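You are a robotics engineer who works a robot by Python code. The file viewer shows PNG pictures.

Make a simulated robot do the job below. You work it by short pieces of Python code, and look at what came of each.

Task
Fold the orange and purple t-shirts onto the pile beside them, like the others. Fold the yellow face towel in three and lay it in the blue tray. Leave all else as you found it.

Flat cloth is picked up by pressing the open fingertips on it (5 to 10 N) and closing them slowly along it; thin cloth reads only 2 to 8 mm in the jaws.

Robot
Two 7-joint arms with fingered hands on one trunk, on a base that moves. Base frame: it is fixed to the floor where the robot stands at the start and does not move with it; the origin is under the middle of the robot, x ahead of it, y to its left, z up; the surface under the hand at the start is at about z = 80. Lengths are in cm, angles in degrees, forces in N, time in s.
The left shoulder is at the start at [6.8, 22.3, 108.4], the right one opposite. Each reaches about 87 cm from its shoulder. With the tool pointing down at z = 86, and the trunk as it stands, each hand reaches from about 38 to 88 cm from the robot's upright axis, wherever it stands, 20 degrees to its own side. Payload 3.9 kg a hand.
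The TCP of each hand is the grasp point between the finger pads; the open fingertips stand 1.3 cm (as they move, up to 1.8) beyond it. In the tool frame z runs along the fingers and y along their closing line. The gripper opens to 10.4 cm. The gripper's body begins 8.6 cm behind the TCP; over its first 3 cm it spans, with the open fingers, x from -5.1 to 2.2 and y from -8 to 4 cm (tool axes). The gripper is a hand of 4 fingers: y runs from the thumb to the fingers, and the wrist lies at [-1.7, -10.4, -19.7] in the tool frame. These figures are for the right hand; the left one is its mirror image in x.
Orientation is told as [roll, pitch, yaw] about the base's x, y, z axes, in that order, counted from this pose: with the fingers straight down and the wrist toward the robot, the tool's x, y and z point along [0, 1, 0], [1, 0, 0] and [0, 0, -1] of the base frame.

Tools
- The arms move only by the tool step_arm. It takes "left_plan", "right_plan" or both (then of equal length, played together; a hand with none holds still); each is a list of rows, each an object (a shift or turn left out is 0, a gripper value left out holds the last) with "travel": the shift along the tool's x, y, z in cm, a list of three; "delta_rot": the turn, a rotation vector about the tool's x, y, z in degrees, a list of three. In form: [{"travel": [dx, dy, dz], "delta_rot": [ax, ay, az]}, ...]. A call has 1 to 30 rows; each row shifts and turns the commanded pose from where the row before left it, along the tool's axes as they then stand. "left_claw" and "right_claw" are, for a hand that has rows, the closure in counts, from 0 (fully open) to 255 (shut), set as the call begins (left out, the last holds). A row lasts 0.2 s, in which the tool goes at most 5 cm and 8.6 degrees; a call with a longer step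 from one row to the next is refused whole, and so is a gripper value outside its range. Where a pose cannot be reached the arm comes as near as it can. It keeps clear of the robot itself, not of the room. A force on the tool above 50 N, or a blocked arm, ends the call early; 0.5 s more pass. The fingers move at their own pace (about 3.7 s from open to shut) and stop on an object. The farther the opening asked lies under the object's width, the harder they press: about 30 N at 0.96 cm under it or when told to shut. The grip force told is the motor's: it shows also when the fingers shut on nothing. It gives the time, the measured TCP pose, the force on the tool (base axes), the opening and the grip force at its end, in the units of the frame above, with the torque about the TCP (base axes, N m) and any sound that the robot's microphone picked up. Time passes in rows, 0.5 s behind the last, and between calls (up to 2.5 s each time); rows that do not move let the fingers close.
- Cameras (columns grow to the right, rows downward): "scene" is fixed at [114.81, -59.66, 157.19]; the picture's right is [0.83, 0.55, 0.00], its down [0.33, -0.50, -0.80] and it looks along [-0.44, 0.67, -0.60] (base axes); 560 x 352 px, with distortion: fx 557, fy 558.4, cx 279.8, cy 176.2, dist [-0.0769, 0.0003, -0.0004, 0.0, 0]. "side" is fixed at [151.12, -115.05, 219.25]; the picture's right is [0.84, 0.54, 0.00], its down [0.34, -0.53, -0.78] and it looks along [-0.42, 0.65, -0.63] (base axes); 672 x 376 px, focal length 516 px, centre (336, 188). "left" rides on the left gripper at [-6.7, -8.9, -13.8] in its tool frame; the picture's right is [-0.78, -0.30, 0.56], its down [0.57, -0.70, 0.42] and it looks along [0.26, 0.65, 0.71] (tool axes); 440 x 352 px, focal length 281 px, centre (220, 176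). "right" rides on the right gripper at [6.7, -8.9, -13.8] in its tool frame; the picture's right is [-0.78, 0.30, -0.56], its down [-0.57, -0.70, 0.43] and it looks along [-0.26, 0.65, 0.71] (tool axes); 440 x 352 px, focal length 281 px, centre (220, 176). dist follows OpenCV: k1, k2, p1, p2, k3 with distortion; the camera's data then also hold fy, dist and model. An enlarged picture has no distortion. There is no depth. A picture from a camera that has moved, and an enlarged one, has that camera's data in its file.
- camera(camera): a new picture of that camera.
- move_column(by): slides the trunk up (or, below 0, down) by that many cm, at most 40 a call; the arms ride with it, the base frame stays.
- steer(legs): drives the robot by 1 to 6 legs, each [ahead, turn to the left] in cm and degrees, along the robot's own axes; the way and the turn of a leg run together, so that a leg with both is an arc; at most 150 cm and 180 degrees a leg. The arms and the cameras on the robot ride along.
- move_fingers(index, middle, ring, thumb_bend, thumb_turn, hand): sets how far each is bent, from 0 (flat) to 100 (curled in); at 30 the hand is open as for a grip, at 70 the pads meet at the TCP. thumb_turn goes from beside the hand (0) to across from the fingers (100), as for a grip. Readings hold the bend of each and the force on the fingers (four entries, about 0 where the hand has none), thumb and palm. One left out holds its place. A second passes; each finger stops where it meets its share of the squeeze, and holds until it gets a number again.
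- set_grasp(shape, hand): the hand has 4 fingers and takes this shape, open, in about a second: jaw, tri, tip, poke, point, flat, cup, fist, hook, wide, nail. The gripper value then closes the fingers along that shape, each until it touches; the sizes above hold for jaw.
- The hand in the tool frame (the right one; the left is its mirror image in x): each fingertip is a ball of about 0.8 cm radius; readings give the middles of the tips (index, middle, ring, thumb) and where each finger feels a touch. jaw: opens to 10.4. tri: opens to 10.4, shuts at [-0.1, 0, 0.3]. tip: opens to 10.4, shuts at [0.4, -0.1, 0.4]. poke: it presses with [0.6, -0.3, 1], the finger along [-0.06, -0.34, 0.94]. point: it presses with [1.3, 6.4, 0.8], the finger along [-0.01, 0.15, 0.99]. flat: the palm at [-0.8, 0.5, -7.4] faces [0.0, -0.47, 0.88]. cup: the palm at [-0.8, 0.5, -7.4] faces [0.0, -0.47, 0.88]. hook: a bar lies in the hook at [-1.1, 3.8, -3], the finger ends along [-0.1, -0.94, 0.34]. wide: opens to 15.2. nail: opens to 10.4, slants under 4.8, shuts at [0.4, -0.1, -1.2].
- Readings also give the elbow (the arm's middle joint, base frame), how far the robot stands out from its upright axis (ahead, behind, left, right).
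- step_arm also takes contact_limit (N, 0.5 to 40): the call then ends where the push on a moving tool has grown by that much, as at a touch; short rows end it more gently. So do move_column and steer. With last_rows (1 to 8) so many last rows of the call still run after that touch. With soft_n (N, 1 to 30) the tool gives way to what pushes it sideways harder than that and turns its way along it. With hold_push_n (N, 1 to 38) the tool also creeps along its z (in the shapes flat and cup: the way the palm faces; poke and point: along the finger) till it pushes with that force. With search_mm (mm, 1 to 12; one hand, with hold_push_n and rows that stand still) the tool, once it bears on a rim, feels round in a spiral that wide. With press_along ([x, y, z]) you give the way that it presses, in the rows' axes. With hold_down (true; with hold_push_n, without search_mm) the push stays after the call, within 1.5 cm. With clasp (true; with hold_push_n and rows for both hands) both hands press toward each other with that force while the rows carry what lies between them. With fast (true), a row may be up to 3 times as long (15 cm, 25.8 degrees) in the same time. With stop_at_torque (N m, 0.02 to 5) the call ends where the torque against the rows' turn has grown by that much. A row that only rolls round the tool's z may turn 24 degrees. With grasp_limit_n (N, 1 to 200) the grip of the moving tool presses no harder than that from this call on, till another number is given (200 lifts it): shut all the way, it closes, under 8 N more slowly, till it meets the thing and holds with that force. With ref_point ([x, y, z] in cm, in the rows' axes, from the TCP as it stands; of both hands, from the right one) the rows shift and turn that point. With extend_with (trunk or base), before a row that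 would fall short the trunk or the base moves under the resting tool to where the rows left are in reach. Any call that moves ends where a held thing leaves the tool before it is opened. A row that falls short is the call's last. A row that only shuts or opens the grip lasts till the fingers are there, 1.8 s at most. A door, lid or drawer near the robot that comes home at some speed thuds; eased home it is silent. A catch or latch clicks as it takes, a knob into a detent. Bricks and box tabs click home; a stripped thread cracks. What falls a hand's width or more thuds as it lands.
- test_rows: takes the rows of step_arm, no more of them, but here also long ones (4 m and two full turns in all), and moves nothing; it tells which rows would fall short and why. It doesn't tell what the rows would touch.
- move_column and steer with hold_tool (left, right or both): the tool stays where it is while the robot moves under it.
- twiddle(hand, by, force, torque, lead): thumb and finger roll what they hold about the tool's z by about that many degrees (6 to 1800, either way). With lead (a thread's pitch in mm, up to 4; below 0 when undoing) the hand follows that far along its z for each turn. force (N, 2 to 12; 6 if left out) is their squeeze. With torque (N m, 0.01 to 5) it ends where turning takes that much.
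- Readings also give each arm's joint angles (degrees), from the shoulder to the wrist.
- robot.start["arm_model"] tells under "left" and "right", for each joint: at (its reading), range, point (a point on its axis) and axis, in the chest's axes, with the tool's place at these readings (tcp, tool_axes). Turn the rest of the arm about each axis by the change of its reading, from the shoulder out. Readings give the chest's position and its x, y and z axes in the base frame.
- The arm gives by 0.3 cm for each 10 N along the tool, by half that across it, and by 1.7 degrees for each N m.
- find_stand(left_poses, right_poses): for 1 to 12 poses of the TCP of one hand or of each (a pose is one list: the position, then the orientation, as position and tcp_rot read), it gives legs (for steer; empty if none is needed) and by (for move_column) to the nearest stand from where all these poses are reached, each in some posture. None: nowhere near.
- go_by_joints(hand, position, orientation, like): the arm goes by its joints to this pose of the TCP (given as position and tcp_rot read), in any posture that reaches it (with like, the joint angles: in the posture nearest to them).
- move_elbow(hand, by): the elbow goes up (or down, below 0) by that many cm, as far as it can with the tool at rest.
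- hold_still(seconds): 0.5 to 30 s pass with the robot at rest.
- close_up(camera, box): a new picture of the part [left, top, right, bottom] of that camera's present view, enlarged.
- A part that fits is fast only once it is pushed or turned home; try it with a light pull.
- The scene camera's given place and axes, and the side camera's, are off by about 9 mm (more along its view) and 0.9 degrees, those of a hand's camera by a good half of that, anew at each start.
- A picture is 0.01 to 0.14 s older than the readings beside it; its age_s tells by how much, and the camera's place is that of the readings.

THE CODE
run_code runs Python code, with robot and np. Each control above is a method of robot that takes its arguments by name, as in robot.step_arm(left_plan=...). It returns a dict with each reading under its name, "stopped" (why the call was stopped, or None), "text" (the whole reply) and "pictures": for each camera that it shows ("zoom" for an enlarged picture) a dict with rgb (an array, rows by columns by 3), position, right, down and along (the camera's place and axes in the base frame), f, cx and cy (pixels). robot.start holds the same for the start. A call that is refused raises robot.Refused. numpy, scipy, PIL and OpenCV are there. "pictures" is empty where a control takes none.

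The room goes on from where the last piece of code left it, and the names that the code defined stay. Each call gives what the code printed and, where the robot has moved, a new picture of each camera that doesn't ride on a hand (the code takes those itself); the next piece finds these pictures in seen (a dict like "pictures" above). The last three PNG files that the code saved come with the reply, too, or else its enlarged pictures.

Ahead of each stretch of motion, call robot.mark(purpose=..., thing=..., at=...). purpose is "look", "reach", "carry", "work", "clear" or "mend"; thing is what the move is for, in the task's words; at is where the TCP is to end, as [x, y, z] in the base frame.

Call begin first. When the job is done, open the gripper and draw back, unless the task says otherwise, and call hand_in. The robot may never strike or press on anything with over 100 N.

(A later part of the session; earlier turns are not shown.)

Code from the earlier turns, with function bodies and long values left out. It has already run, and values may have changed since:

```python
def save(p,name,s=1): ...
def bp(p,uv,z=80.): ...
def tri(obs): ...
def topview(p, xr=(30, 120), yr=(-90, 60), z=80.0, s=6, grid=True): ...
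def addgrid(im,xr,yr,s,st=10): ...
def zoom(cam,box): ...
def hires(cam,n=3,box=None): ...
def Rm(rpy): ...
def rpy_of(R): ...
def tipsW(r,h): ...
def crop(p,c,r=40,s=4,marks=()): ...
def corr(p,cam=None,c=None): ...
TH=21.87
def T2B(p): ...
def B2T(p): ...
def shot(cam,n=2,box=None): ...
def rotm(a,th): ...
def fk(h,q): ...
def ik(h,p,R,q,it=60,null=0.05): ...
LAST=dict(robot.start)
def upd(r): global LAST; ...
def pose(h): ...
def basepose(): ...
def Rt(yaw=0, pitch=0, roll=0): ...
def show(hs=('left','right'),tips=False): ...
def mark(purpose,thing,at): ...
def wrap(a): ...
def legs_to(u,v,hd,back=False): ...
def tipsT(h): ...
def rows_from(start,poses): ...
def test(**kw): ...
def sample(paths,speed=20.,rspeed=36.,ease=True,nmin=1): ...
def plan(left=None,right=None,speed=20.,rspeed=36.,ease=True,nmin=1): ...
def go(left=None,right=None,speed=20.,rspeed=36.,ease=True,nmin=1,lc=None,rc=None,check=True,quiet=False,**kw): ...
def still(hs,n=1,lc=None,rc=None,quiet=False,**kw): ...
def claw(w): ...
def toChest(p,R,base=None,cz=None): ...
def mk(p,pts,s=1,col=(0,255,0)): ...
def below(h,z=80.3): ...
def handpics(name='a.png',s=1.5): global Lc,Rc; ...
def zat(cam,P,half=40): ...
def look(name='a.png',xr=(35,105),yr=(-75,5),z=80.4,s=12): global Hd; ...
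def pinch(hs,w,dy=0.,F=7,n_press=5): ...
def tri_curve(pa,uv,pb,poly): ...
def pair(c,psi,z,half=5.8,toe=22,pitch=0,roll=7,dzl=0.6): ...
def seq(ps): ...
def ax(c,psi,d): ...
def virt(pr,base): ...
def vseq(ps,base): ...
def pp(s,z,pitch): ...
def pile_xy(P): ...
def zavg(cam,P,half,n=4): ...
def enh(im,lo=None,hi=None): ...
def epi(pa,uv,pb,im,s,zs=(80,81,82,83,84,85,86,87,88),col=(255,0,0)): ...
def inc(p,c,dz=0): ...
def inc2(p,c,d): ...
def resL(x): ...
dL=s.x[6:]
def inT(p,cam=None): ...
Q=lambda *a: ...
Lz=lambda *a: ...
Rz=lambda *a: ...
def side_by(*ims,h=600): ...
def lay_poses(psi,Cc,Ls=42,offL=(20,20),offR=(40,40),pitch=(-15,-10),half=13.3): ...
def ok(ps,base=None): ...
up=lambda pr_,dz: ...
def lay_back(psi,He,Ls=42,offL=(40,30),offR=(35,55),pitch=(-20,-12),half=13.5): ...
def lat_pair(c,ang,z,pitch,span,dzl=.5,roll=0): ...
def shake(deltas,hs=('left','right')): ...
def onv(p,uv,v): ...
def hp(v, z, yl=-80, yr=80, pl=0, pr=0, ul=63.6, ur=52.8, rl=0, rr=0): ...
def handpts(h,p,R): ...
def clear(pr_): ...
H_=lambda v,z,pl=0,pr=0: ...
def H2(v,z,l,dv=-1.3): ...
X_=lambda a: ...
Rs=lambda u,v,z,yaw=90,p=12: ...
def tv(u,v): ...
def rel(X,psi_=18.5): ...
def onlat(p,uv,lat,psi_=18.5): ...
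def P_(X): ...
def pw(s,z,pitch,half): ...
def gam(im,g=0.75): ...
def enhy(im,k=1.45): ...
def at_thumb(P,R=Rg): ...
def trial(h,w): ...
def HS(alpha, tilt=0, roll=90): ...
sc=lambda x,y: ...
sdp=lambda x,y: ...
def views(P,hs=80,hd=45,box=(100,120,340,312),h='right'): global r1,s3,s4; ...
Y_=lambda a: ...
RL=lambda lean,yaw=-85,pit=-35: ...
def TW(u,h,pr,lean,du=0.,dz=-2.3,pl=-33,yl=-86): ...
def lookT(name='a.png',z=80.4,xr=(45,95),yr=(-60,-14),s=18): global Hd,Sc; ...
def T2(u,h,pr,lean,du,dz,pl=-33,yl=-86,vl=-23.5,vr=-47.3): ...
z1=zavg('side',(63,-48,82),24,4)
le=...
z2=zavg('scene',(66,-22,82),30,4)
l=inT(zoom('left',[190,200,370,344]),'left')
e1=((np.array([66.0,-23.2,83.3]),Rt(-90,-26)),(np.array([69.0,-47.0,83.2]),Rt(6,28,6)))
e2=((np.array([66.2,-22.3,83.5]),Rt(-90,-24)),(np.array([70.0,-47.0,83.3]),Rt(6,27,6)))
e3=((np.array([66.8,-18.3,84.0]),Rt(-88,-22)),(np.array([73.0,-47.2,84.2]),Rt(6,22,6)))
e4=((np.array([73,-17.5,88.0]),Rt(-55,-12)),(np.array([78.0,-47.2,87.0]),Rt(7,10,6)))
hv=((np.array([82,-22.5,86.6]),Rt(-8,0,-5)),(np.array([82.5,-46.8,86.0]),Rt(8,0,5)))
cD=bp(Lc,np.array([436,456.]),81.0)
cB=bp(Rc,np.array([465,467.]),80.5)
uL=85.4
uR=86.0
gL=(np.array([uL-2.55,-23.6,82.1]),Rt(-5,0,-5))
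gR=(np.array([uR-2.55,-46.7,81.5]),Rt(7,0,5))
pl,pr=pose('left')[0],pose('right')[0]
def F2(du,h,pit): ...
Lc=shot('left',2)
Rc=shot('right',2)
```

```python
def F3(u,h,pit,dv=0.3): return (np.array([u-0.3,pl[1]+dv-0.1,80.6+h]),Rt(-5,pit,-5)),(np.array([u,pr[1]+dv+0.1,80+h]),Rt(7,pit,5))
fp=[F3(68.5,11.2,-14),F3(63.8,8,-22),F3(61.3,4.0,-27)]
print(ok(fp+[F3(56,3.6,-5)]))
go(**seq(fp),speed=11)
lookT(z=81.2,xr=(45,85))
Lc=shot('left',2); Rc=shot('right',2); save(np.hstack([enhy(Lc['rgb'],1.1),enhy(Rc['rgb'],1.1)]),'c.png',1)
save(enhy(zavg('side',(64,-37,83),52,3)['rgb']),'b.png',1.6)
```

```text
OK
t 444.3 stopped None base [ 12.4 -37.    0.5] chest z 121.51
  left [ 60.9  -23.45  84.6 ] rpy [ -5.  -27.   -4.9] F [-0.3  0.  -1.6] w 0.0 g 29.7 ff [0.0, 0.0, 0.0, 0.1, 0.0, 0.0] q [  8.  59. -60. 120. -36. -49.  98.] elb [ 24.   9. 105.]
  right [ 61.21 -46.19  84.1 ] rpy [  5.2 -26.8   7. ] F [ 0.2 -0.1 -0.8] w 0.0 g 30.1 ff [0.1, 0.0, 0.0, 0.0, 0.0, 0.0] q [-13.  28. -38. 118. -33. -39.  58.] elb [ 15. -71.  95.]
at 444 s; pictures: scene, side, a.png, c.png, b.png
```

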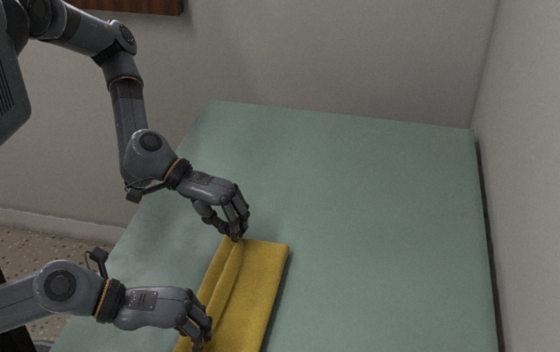

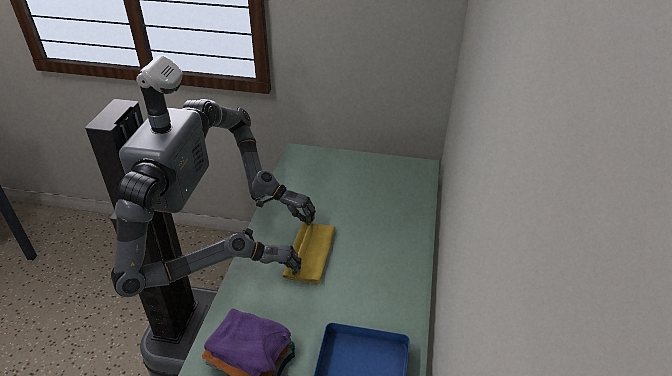

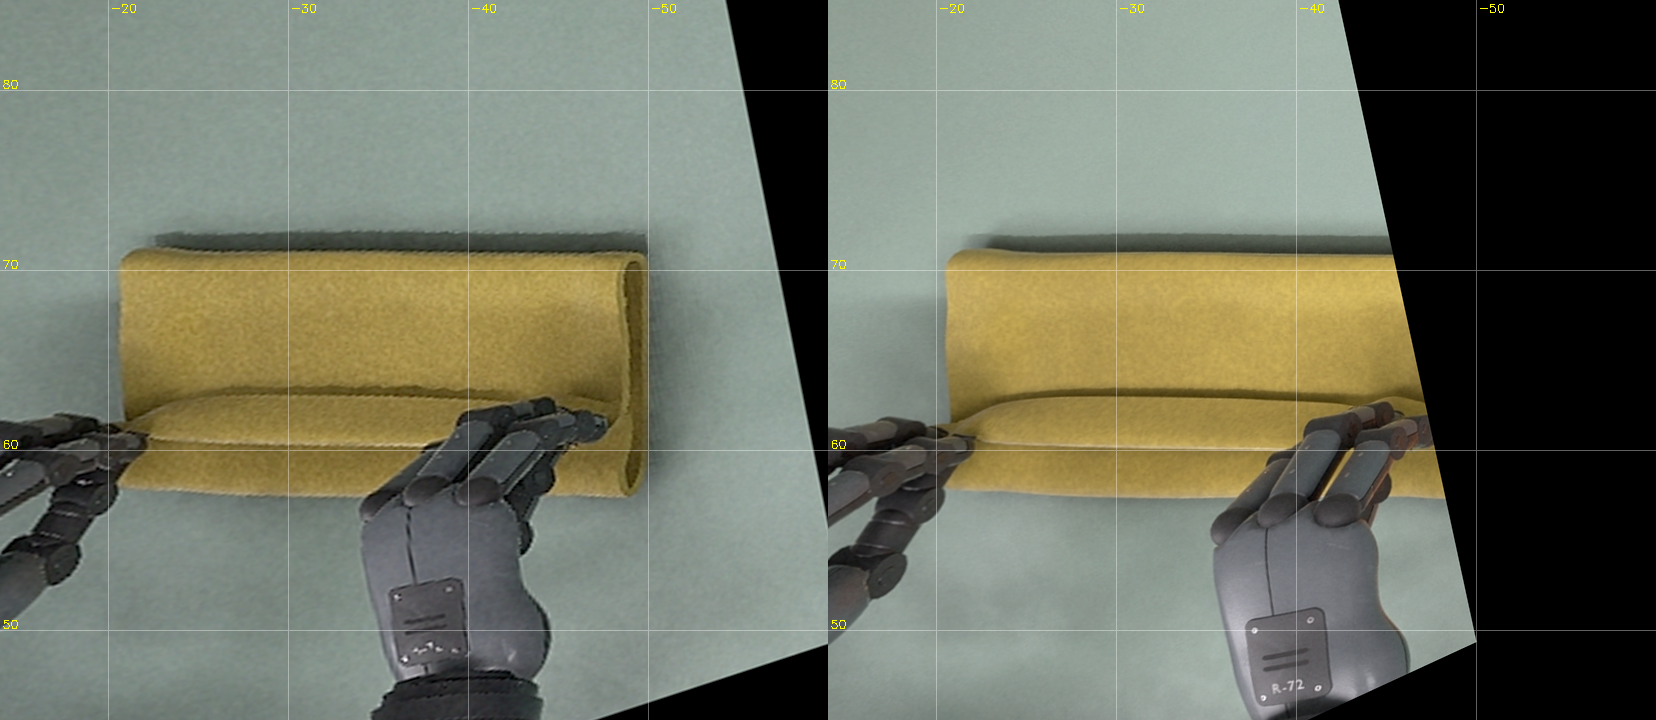

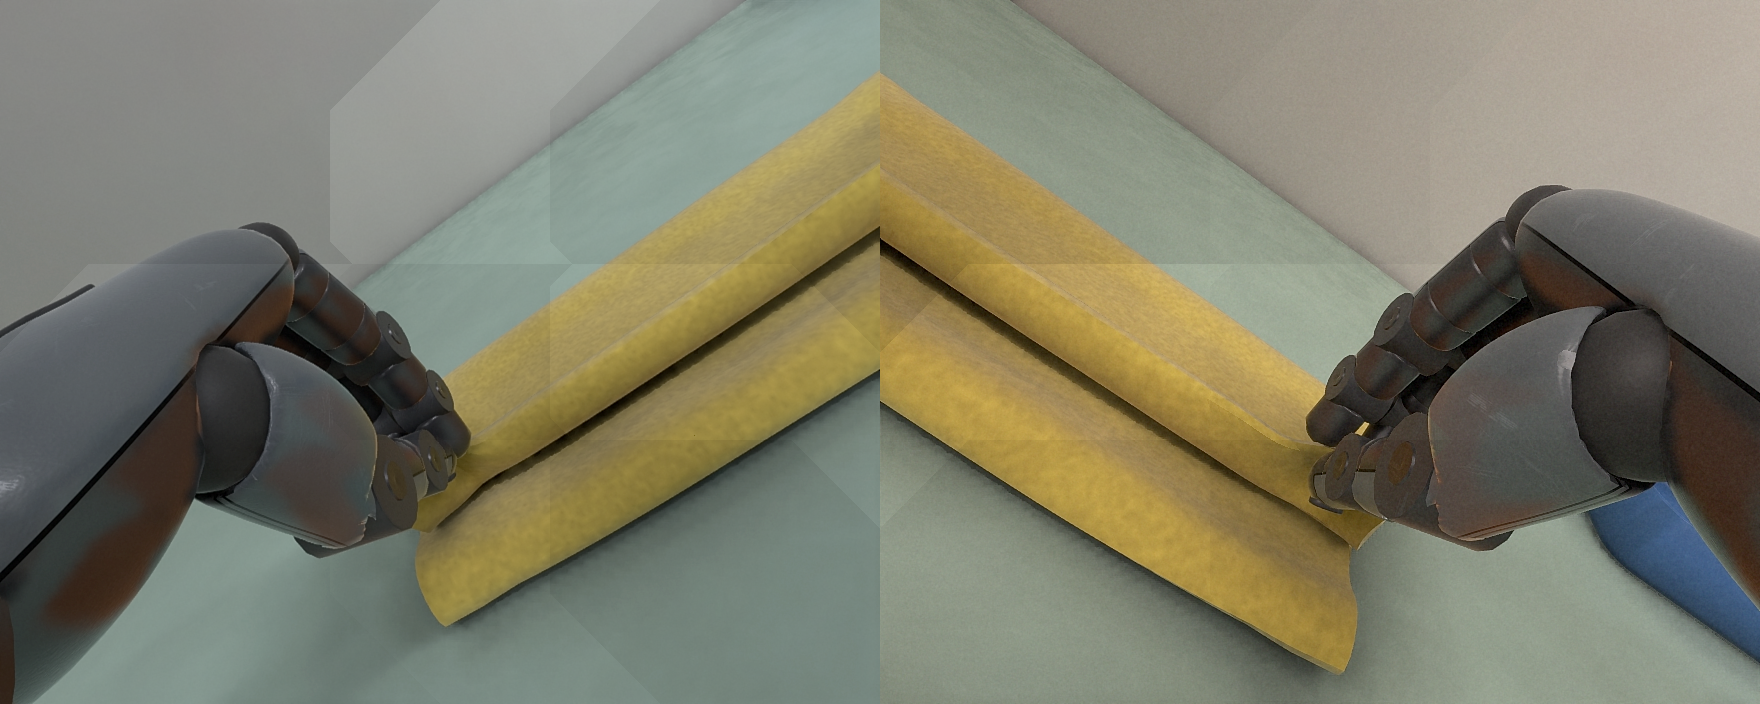

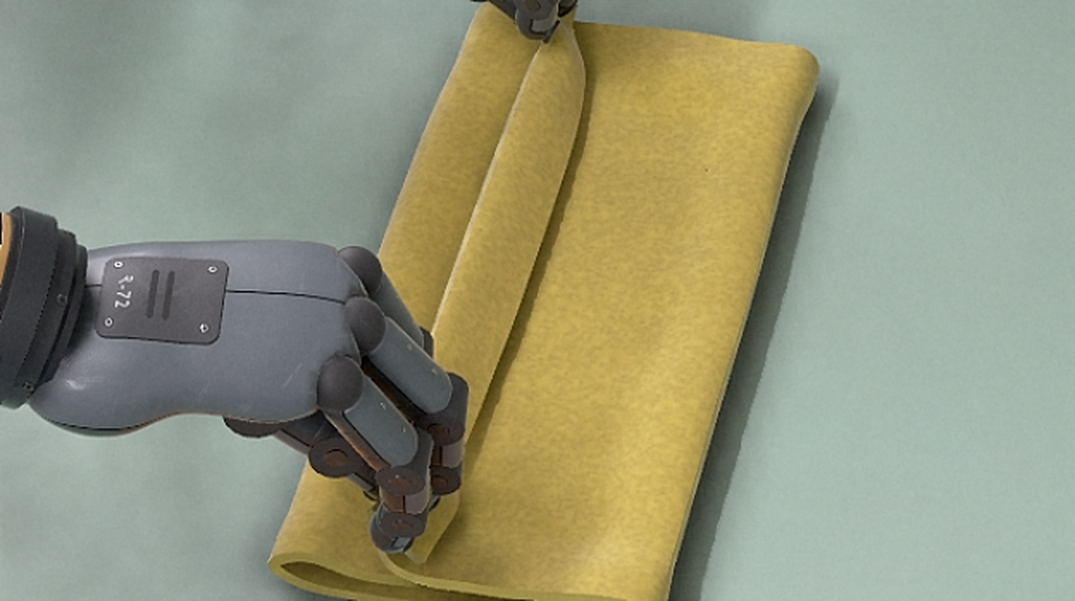

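```python
mark('clear','yellow face towel: let go of the second third',(60.7,-46.2,84.3))
go(**seq([F3(61.9,3.8,-26)]),nmin=2,quiet=True)
go(**seq([F3(60.7,4.0,-16)]),nmin=7,lc=claw(3.6),rc=claw(3.6))
lookT(z=81.2,xr=(45,85))
Lc=shot('left',2); Rc=shot('right',2); save(np.hstack([enhy(Lc['rgb'],1.1),enhy(Rc['rgb'],1.1)]),'c.png',1)
save(enhy(zavg('side',(64,-38,83),54,3)['rgb']),'b.png',1.6); print(np.round(tipsT('left'),1),np.round(tipsT('right'),1))
```

```text
t 447.0 stopped None base [ 12.4 -37.    0.5] chest z 121.55
  left [ 60.42 -23.43  84.57] rpy [ -5.1 -16.3  -5. ] F [-0.2  0.3 -1.1] w 3.49 g 0.0 ff [0.1, 0.1, 0.0, 0.0, 0.0, 0.0] q [ 14.  61. -62. 125. -16. -53.  88.] elb [ 26.  10. 106.]
  right [ 60.79 -46.24  84.02] rpy [  4.9 -16.    7. ] F [ 0.2 -0.7 -0.2] w 3.68 g 0.0 ff [0.1, 0.1, 0.1, 0.1, 0.1, 0.0] q [ -6.  32. -41. 122. -16. -54.  52.] elb [ 19. -73.  96.]
[[ 62.9 -24.5  85. ]
 [ 63.2 -22.7  84.8]
 [ 63.3 -20.5  85.1]
 [ 58.  -23.3  83.5]] [[ 63.2 -45.   84.4]
 [ 63.5 -47.   84.3]
 [ 63.7 -49.1  84.5]
 [ 58.3 -46.6  83. ]]
at 447 s; pictures: scene, side, a.png, c.png, b.png
```

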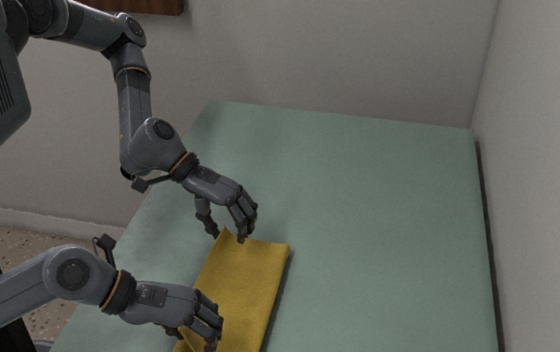

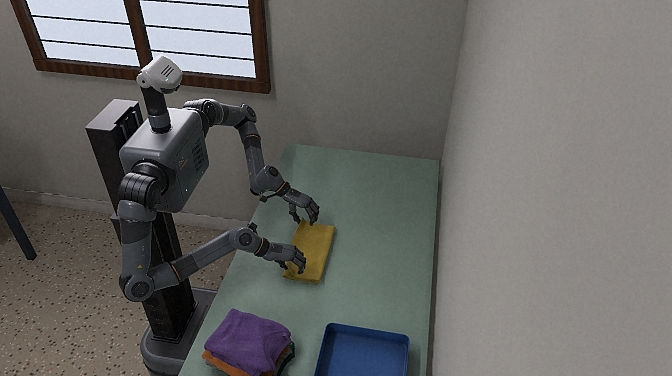

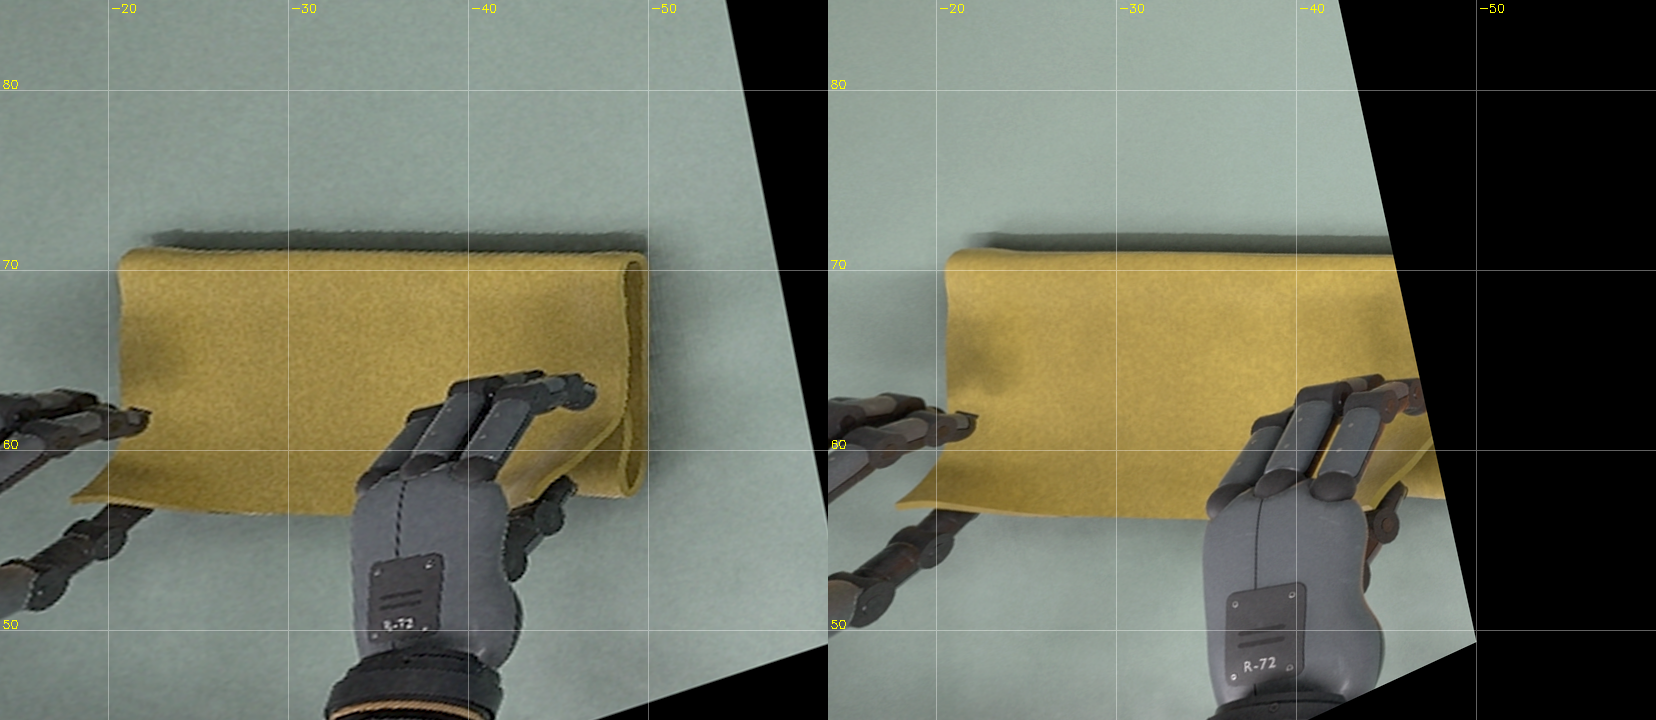

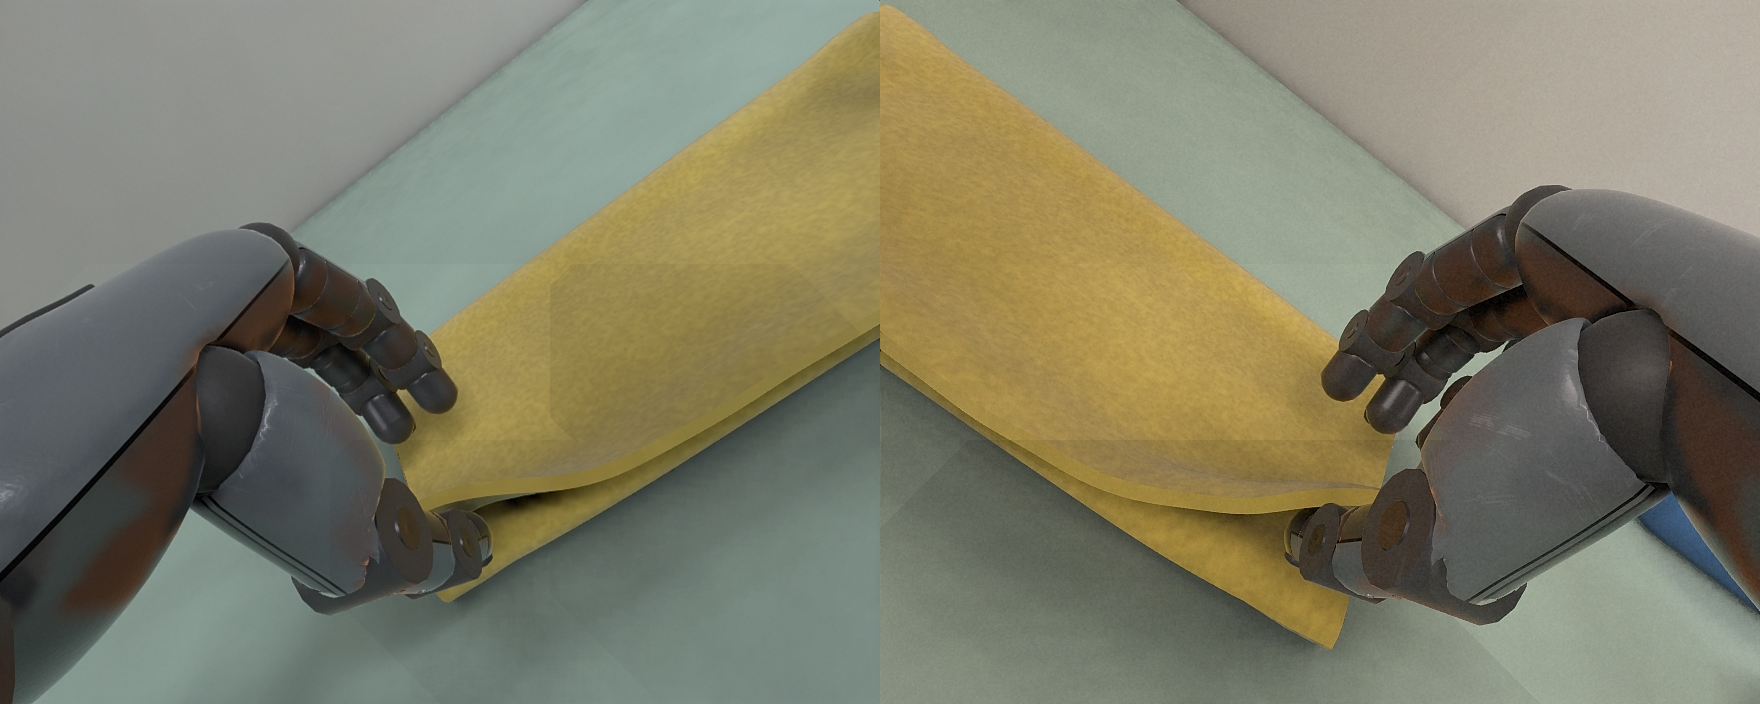

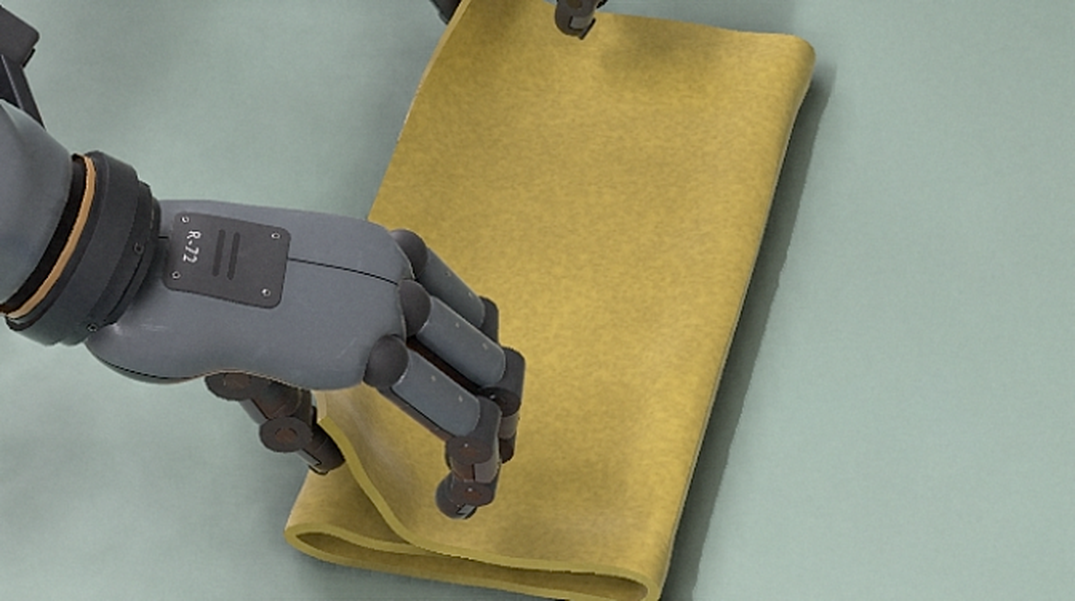

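```python
p0,R0=pose('left'); p1=np.array([80.06,-24.84,123.53]); R1=RL(-35)
old=dict(Lc); M=R1@R0.T
old['position']=p1+M@(Lc['position']-p0)
for k in ('right','down','along'): old[k]=M@np.array(Lc[k])
for n,uv in dict(corner=(812,3),pink_a=(730,47),pink_b=(717,93),purple=(705,155),brown=(680,235),edge=(662,322),teal=(655,205)).items():
    print(n,np.round(bp(old,np.array(uv,float),80.)))
print('own table corner',np.round(bp(old,np.array([851,0.]),80.)))
tr=zavg('side',(90,-82,82),62,3); save(gam(topview(tr,xr=(70,110),yr=(-108,-60),s=20,z=84.5)),'a.png')
def TP(u,z,pit,vc=-86,half=9.5): return (np.array([u,vc+half,z+0.6]),Rt(-6,pit,-4)),(np.array([u,vc-half,z]),Rt(6,pit,4))
ps=[TP(80,106,-40),TP(93,102,-42),TP(94.5,93,-42),TP(91,88,-32),TP(87.6,83,-15),TP(86,84,-8),TP(84,100,-10)]
for B in [(11,-72,-5),(12,-76,-3),(12.5,-80,0),(12.5,-86,0)]: print(B,ok(ps,B))
```

```text
corner [ -31. -196.   80.]
pink_a [ -76. -329.   80.]
pink_b [ -48. -314.   80.]
purple [  -8. -279.   80.]
brown [  30. -265.   80.]
edge [  68. -232.   80.]
teal [  -6. -396.   80.]
own table corner [ -14. -161.   80.]
(11, -72, -5) left hand would fall short: row 3, 4 (row 3: joint 4 at its end (1 is at the shoulder); short by 8.7 cm and 0. | right hand would fall short: row 3, 4, 5, 7 (row 3: the arm is stretched; short by 6.9 cm and 0.0 degrees; ano
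(12, -76, -3) left hand would fall short: row 3 (row 3: joint 7 at its end (1 is at the shoulder); short by 3.5 cm and 0.0 d | right hand would fall short: row 3 (row 3: the arm is stretched; short by 3.0 cm and 0.0 degrees; another post
(12.5, -80, 0) left hand would fall short: row 3 (row 3: joint 7 at its end (1 is at the shoulder); short by 4.3 cm and 0.0 d
(12.5, -86, 0) right hand would fall short: row 3 (row 3: joint 7 at its end (1 is at the shoulder); short by 1.0 cm and 0.0
at 447 s; pictures: scene, side, a.png
```

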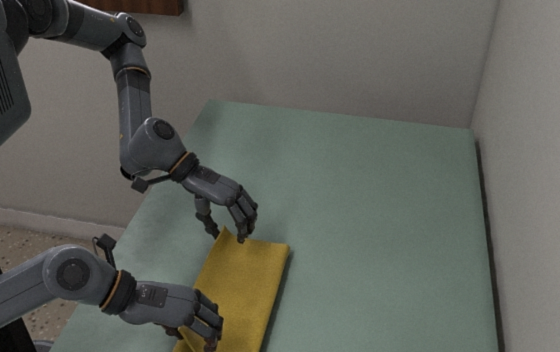

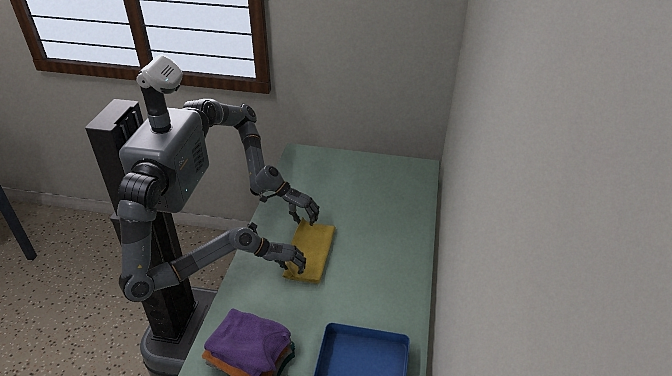

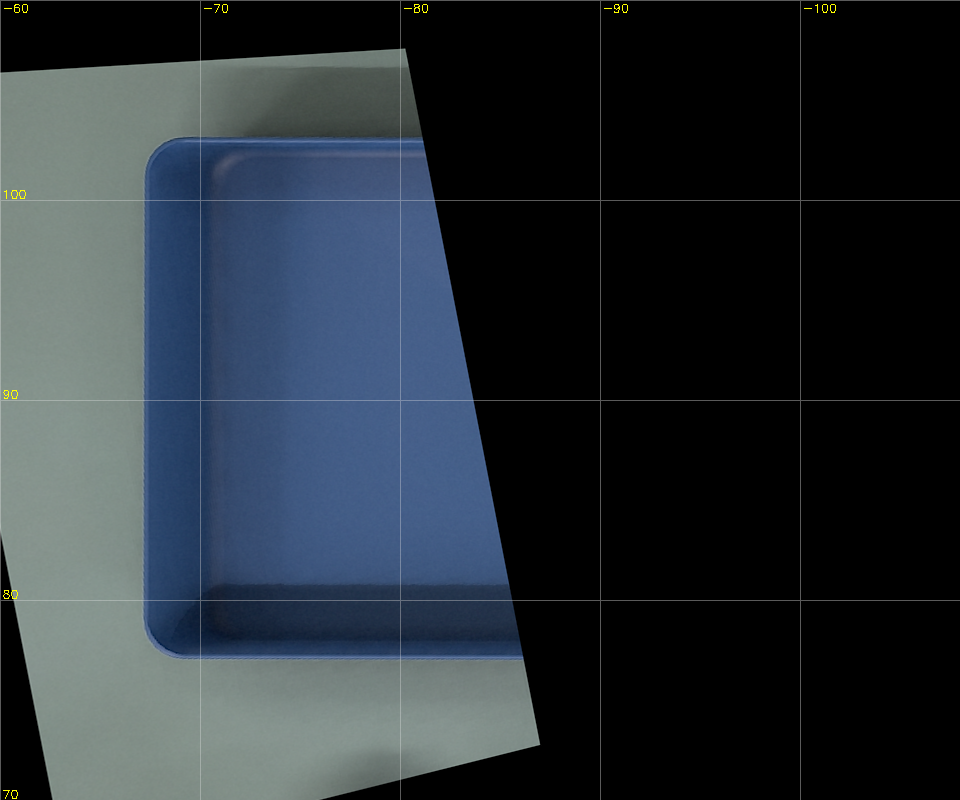

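```python
ps=[TP(78,104,-22),TP(88,102,-26),TP(96,96,-28),TP(95.5,92,-28),TP(91.5,87.5,-24),TP(87.6,83,-14),TP(86,84,-8),TP(84,100,-10)]
for B in [(12,-76,-3),(12.5,-80,0),(12.5,-84,0)]:
    for dz in (0,6,10): print(B,dz,ok([up(p_,dz) for p_ in ps],B))
```

```text
(12, -76, -3) 0 left hand would fall short: row 3, 4, 5 (row 3: the arm is stretched; short by 2.6 cm and 0.0 degrees; another | right hand would fall short: row 3, 4, 5 (row 3: the arm is stretched; short by 2.3 cm and 0.0 degrees; anothe
(12, -76, -3) 6 left hand would fall short: row 3, 4 (row 3: the arm is stretched; short by 2.0 cm and 0.0 degrees; another po | right hand would fall short: row 3, 4 (row 3: the arm is stretched; short by 1.7 cm and 0.0 degrees; another p
(12, -76, -3) 10 left hand would fall short: row 3, 4 (row 3: the arm is stretched; short by 2.0 cm and 0.0 degrees; another po | right hand would fall short: row 3, 4 (row 3: the arm is stretched; short by 1.9 cm and 0.0 degrees; another p
(12.5, -80, 0) 0 left hand would fall short: row 3, 4, 5 (row 3: the arm is stretched; short by 2.4 cm and 1.0 degrees; another | right hand would fall short: row 3, 4 (row 3: the arm is stretched; short by 0.9 cm and 0.0 degrees; another p
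(12.5, -80, 0) 6 left hand would fall short: row 3, 4 (row 3: the arm is stretched; short by 1.7 cm and 0.0 degrees; another po
(12.5, -80, 0) 10 left hand would fall short: row 3, 4 (row 3: the arm is stretched; short by 1.7 cm and 0.0 degrees; another po
(12.5, -84, 0) 0 left hand would fall short: row 3, 4 (row 3: the arm is stretched; short by 1.1 cm and 0.0 degrees; another po | right hand would fall short: row 3, 4 (row 3: the arm is stretched; short by 1.1 cm and 0.0 degrees; another p
(12.5, -84, 0) 6 left hand would fall short: row 4 (row 4: the arm is stretched; short by 2.1 cm and 0.0 degrees; another postu
(12.5, -84, 0) 10 OK
at 447 s; pictures: scene, side
```

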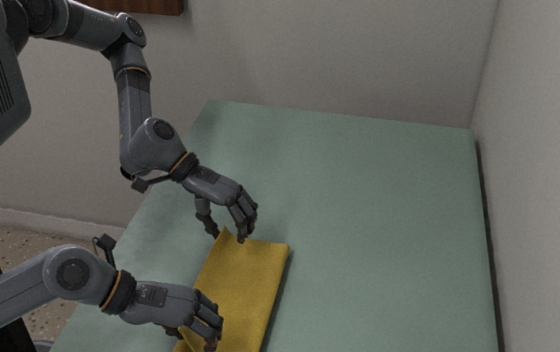

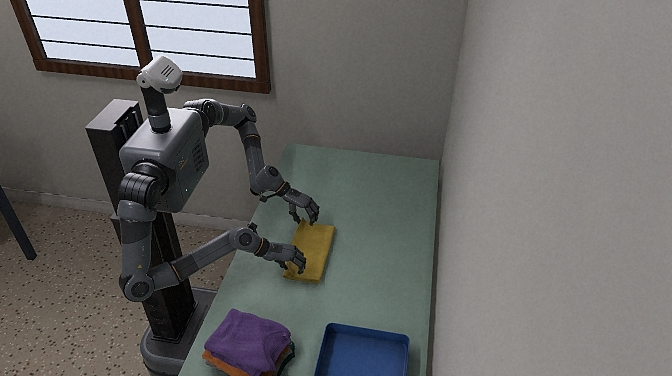

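```python
VC=-35.2
def G3(u,z,pit,half=9.6): return (np.array([u,VC+half,z+0.55]),Rt(-5,pit,-4)),(np.array([u,VC-half,z]),Rt(5,pit,4))
mark('reach','yellow face towel: near fold, all layers',G3(58,82,-13)[1][0])
go(**seq([G3(57.7,84.3,-14,11.2),G3(57.5,83.9,-13,9.9),G3(57.9,82.5,-13)]),speed=7)
print(np.round(tipsT('left'),1),np.round(tipsT('right'),1))
Lc=shot('left',2); Rc=shot('right',2); save(np.hstack([enhy(Lc['rgb'],1.1),enhy(Rc['rgb'],1.1)]),'c.png',1)
save(enhy(zavg('side',(62,-38,83),54,3)['rgb']),'b.png',1.6)
```

```text
t 448.7 stopped None base [ 12.4 -37.    0.5] chest z 121.52
  left [ 57.7  -25.72  83.53] rpy [ -4.2 -12.6  -5.1] F [-0.1  0.3 -0.8] w 3.49 g 0.0 ff [0.1, 0.1, 0.0, 0.0, 0.1, 0.1] q [ 15.  58. -66. 128. -15. -60.  86.] elb [ 27.   9. 105.]
  right [ 57.33 -45.24  83.36] rpy [  3.1 -13.3   5.8] F [ 0.1 -0.7  0.2] w 3.68 g 0.0 ff [0.0, 0.0, 0.0, 0.0, 0.0, 0.0] q [ -9.  30. -44. 125. -21. -59.  53.] elb [ 17. -72.  96.]
[[ 59.9 -27.   84.5]
 [ 60.4 -25.2  84.3]
 [ 60.7 -23.   84.4]
 [ 55.6 -25.4  81.9]] [[ 59.8 -44.4  84.2]
 [ 59.8 -46.4  84.3]
 [ 59.6 -48.5  84.7]
 [ 55.1 -45.2  81.8]]
at 449 s; pictures: scene, side, c.png, b.png
```

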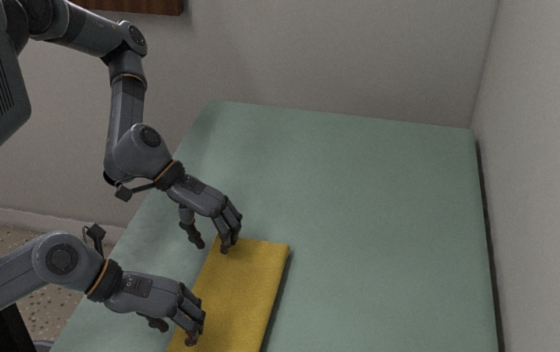

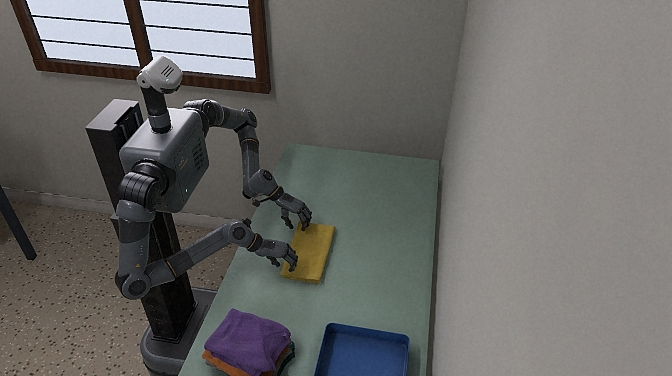

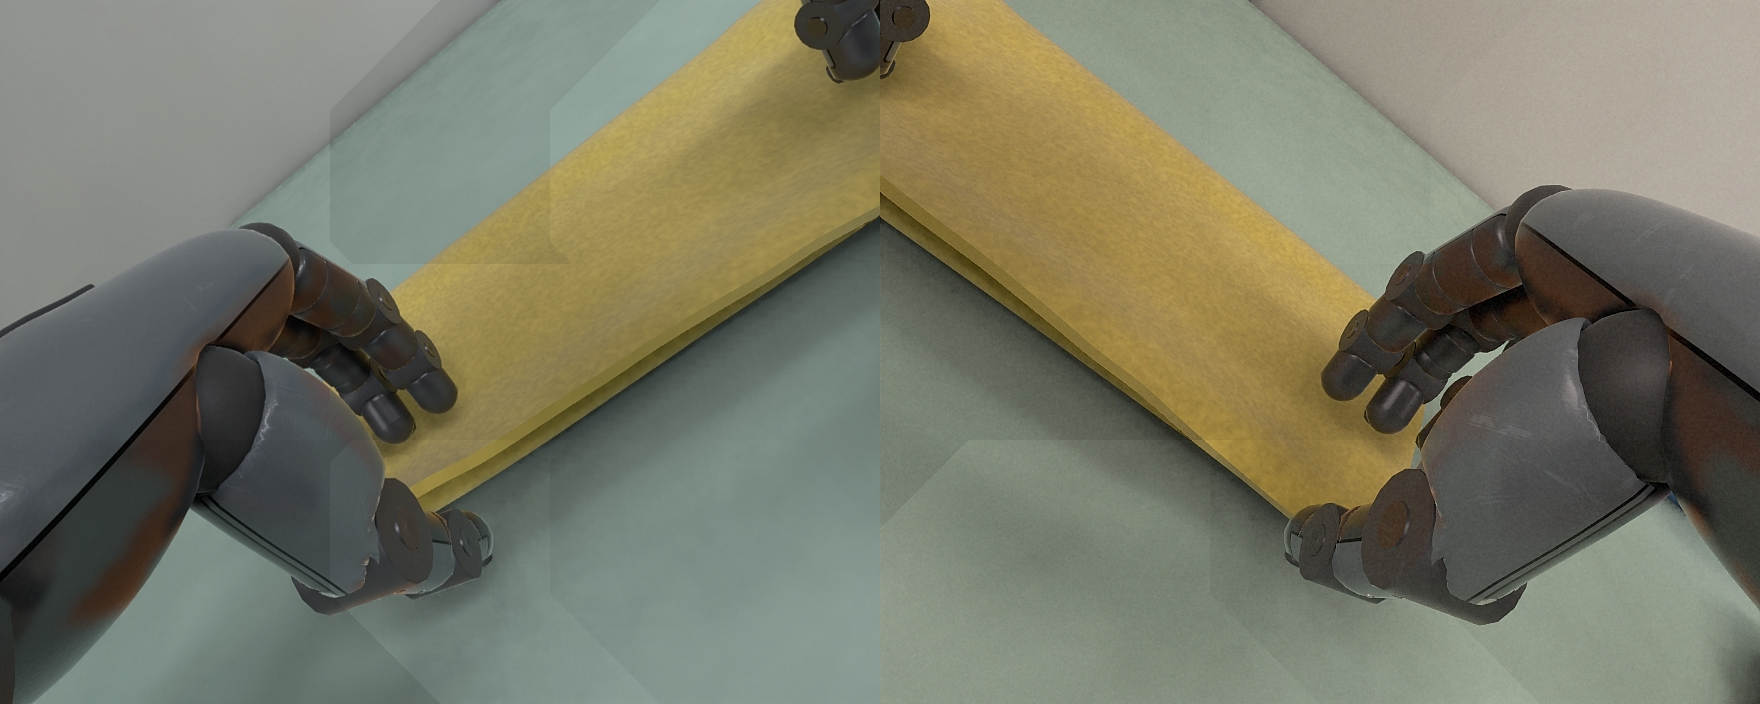

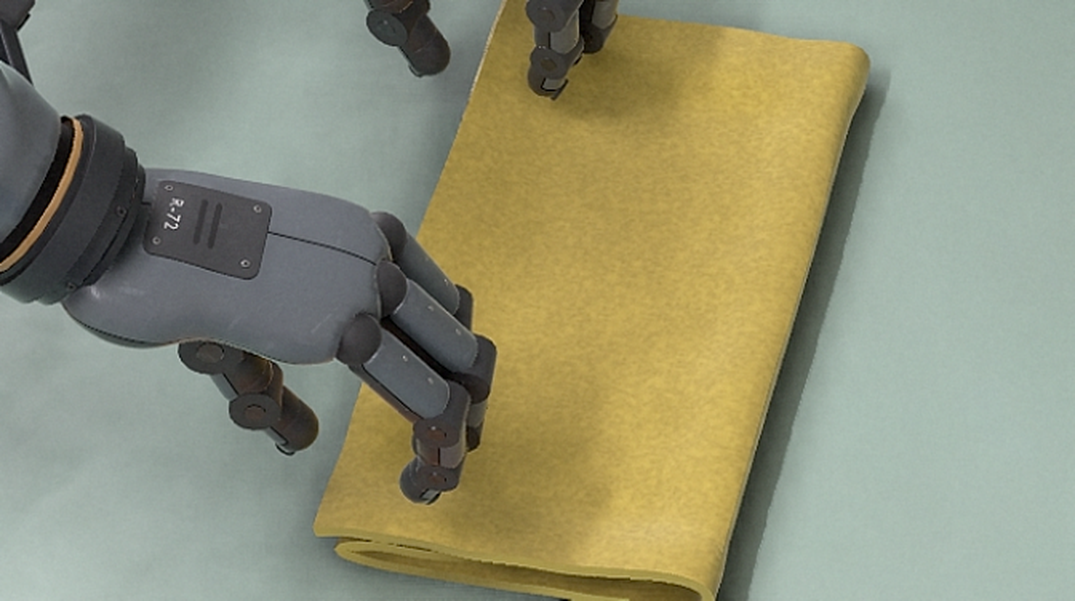

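```python
print(LAST['text'])
r=upd(robot.hold_still(seconds=0.5)); show(tips=True); print(np.round(tipsT('left'),1),np.round(tipsT('right'),1))
```

```text
time_s: 448.7
left_position: [63.13, -2.37, 83.53]
left_tcp_rot: [-4.2, -12.6, 16.8]
left_wrist_force: [-0.2, 0.2, -0.8]
left_wrist_torque: [-0.03, -0.11, -0.03]
left_width: 3.49
left_grasp_force: 0.0
left_shape: jaw
left_bend: [56.0, 56.0, 56.0, 56.0, 100.0]
left_finger forces: [0.1, 0.1, 0.0, 0.0, 0.1, 0.1]
left_fingertips: [[-0.82, 2.57, 0.43], [1.04, 2.64, 0.47], [3.22, 2.63, -0.05], [0.0, -2.64, 0.38]]
left_joint angles: [15.4, 58.2, -65.6, 127.5, -14.6, -60.0, 85.6]
left_elbow: [21.69, 18.03, 105.08]
right_position: [70.06, -20.63, 83.36]
right_tcp_rot: [3.1, -13.3, 27.7]
right_wrist_force: [0.4, -0.6, 0.2]
right_wrist_torque: [0.05, 0.08, 0.1]
right_width: 3.68
right_grasp_force: 0.0
right_shape: jaw
right_bend: [56.0, 56.0, 56.0, 56.0, 100.0]
right_finger forces: [0.0, 0.0, 0.0, 0.0, 0.0, 0.0]
right_fingertips: [[0.92, 2.57, 0.46], [-1.13, 2.61, 0.39], [-3.19, 2.61, -0.01], [-0.03, -2.74, 0.3]]
right_joint angles: [-9.2, 30.2, -44.3, 124.9, -21.2, -59.4, 53.0]
right_elbow: [42.31, -60.21, 95.51]
left joints allow a turn about the tool's z of: [270.0, -70.0]
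right joints allow a turn about the tool's z of: [60.0, -320.0]
trunk travel left (down, up): [-66.8, 27.2]
robot x, y, heading: [25.24, -29.7, 22.4]
stands out: [51.0, 24.0, 52.0, 43.0]
chest position: [25.12, -29.39, 121.52]
chest axes: [[0.9239, 0.3826, -0.0003], [-0.3826, 0.9239, 0.0], [0.0003, 0.0001, 1.0]]
t 449.2 stopped None base [ 12.4 -37.    0.5] chest z 121.52
  left [ 57.7  -25.68  83.54] rpy [ -4.2 -12.7  -5.1] F [-0.2  0.3 -0.7] w 3.49 g 0.0 ff [0.0, 0.0, 0.0, 0.1, 0.0, 0.0] q [ 15.  58. -66. 128. -15. -60.  86.] elb [ 27.   9. 105.]
     tips [[-0.82, 2.57, 0.43], [1.04, 2.64, 0.47], [3.22, 2.63, -0.05], [0.0, -2.64, 0.38]] [56.0, 56.0, 56.0, 56.0, 100.0]
  right [ 57.36 -45.22  83.38] rpy [  3.1 -13.3   5.8] F [ 0.2 -0.8  0.2] w 3.68 g 0.2 ff [0.0, 0.0, 0.0, 0.0, 0.1, 0.0] q [ -9.  30. -44. 125. -21. -59.  53.] elb [ 17. -72.  96.]
     tips [[0.92, 2.57, 0.46], [-1.13, 2.61, 0.39], [-3.19, 2.61, -0.01], [-0.03, -2.74, 0.3]] [56.0, 56.0, 56.0, 56.0, 100.0]
[[ 59.9 -26.9  84.5]
 [ 60.4 -25.1  84.3]
 [ 60.7 -22.9  84.5]
 [ 55.6 -25.4  81.9]] [[ 59.8 -44.3  84.2]
 [ 59.8 -46.4  84.3]
 [ 59.6 -48.4  84.7]
 [ 55.1 -45.2  81.8]]
at 449 s; pictures: scene, side
```

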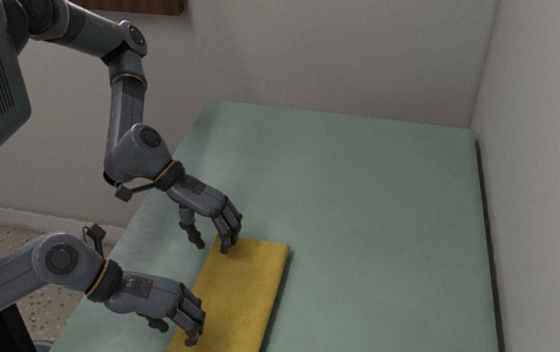

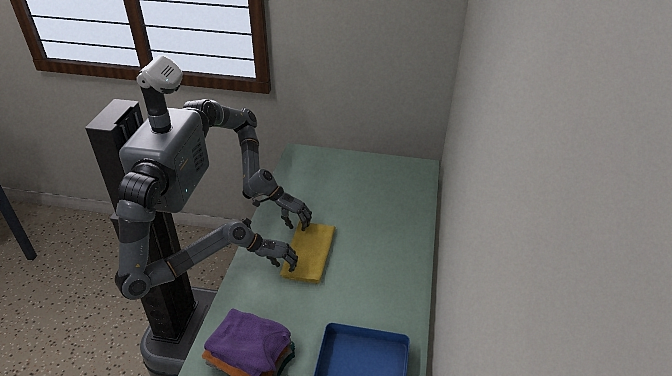

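```python
import types
used=set()
for n,f in list(globals().items()):
    if isinstance(f,types.FunctionType) and f.__globals__ is globals():
        for g in f.__code__.co_names:
            if g in globals() and not callable(globals()[g]) and not isinstance(globals()[g],types.ModuleType): used.add((g,n))
from collections import defaultdict
dd_=defaultdict(list)
for g,n in used: dd_[g].append(n)
print(dict(dd_))
```

```text
{'RT': ['T2B', 'pose', 'B2T'], 'robot': ['go', 'trial', 'still', 'zoom', 'mark', 'ok', 'hires', 'test', 'zat', 'shake', 'pinch'], 'LAST': ['pinch', 'upd', 'basepose', 'show', 'pose', 'tipsT', 'virt', 'toChest'], 'L3': ['resL'], 'pr': ['F2', 'F3'], 's3': ['sc', 'views'], 'PF': ['pw', 'pile_xy', 'pp'], 'Cn': ['onlat', 'rel'], 'PSI': ['pp', 'pile_xy', 'pw'], 'r_': ['f', 'ik', 'lay_back', 'P_', 'lay_poses', 'sample', 'pair'], 'r1': ['views'], 'AM': ['ik', 'fk'], 'outer': ['sample', 'tri', 'f'], 'TH': ['basepose'], 'Zq': ['Q'], 'tips': ['at_thumb'], 'pl': ['F3', 'F2'], 'Zt': ['resL'], 'HlT': ['resL'], 'ks': ['sc'], 'kd': ['sdp'], 'Lc2': ['resL'], 'Hd': ['look', 'lookT'], 'R0': ['rpy_of', 'Rm'], 'CAL': ['corr'], 'Zp': ['resL'], 'TL0': ['resL'], 's4': ['sdp', 'views'], 'Zl': ['Lz'], 'Zr': ['Rz'], 'VC': ['G3'], 'HALF': ['pp'], 'Sc': ['lookT'], 'TLn': ['resL'], 'Lc': ['handpics'], 'dL': ['inT'], 'Rc': ['handpics'], 'full': ['hires'], 'start': ['zat']}
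at 449 s; pictures: none, as the robot has not moved
```

```python
R0=np.array([[0,1,0],[1,0,0],[0,0,-1.]])
print(dL,TH); print(np.round(tipsT('left'),1),np.round(tipsT('right'),1)); show()
ps=[TP(78,104,-22),TP(88,102,-26),TP(96,96,-28),TP(95.5,92,-28),TP(91.5,87.5,-24),TP(87.6,83,-12),TP(86.5,84,-6),TP(84,100,-10)]
for B in [(11,-72,-5),(12,-76,-3),(12.5,-80,0),(12.5,-84,0)]:
    for dz in (0,7): print(B,dz,ok([up(p_,dz) for p_ in ps],B))
p0_,R0_=pose('left'); Lc=shot('left',1); M_=RL(-35)@R0_.T; old=dict(Lc); old['position']=np.array([80.06,-24.84,123.53])+M_@(Lc['position']-p0_)
for k in ('right','down','along'): old[k]=M_@np.array(Lc[k])
for n,uv in dict(corner=(812,3),pink_a=(730,47),pink_b=(717,93),purple=(705,155),brown=(680,235),edge=(662,322),teal=(655,205),tray=(742,238)).items():
    print(n,np.round(bp(old,np.array(uv,float)/2,80. if n!='tray' else 84.5)))
```

```text
[-0.19 -0.24 -0.01] 21.87
[[ 60.2 -26.8  83.7]
 [ 60.5 -24.9  83.6]
 [ 60.6 -22.7  83.9]
 [ 55.2 -25.5  82.6]] [[ 59.8 -44.   83.6]
 [ 60.1 -46.1  83.5]
 [ 60.3 -48.1  83.8]
 [ 54.8 -45.5  82.5]]
t 449.2 stopped None base [ 12.4 -37.    0.5] chest z 121.52
  left [ 57.7  -25.68  83.54] rpy [ -4.2 -12.7  -5.1] F [-0.2  0.3 -0.7] w 3.49 g 0.0 ff [0.0, 0.0, 0.0, 0.1, 0.0, 0.0] q [ 15.  58. -66. 128. -15. -60.  86.] elb [ 27.   9. 105.]
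  right [ 57.36 -45.22  83.38] rpy [  3.1 -13.3   5.8] F [ 0.2 -0.8  0.2] w 3.68 g 0.2 ff [0.0, 0.0, 0.0, 0.0, 0.1, 0.0] q [ -9.  30. -44. 125. -21. -59.  53.] elb [ 17. -72.  96.]
(11, -72, -5) 0 OK
(11, -72, -5) 7 OK
(12, -76, -3) 0 OK
(12, -76, -3) 7 OK
(12.5, -80, 0) 0 OK
(12.5, -80, 0) 7 OK
(12.5, -84, 0) 0 OK
(12.5, -84, 0) 7 OK
corner [  38. -134.   80.]
pink_a [  42. -171.   80.]
pink_b [  52. -166.   80.]
purple [  66. -154.   80.]
brown [  84. -146.   80.]
edge [ 101. -132.   80.]
teal [  81. -177.   80.]
tray [  77. -104.   84.]
at 449 s; pictures: scene, side, 2256_zoom.png, 2257_zoom.png, 2258_zoom.png
```

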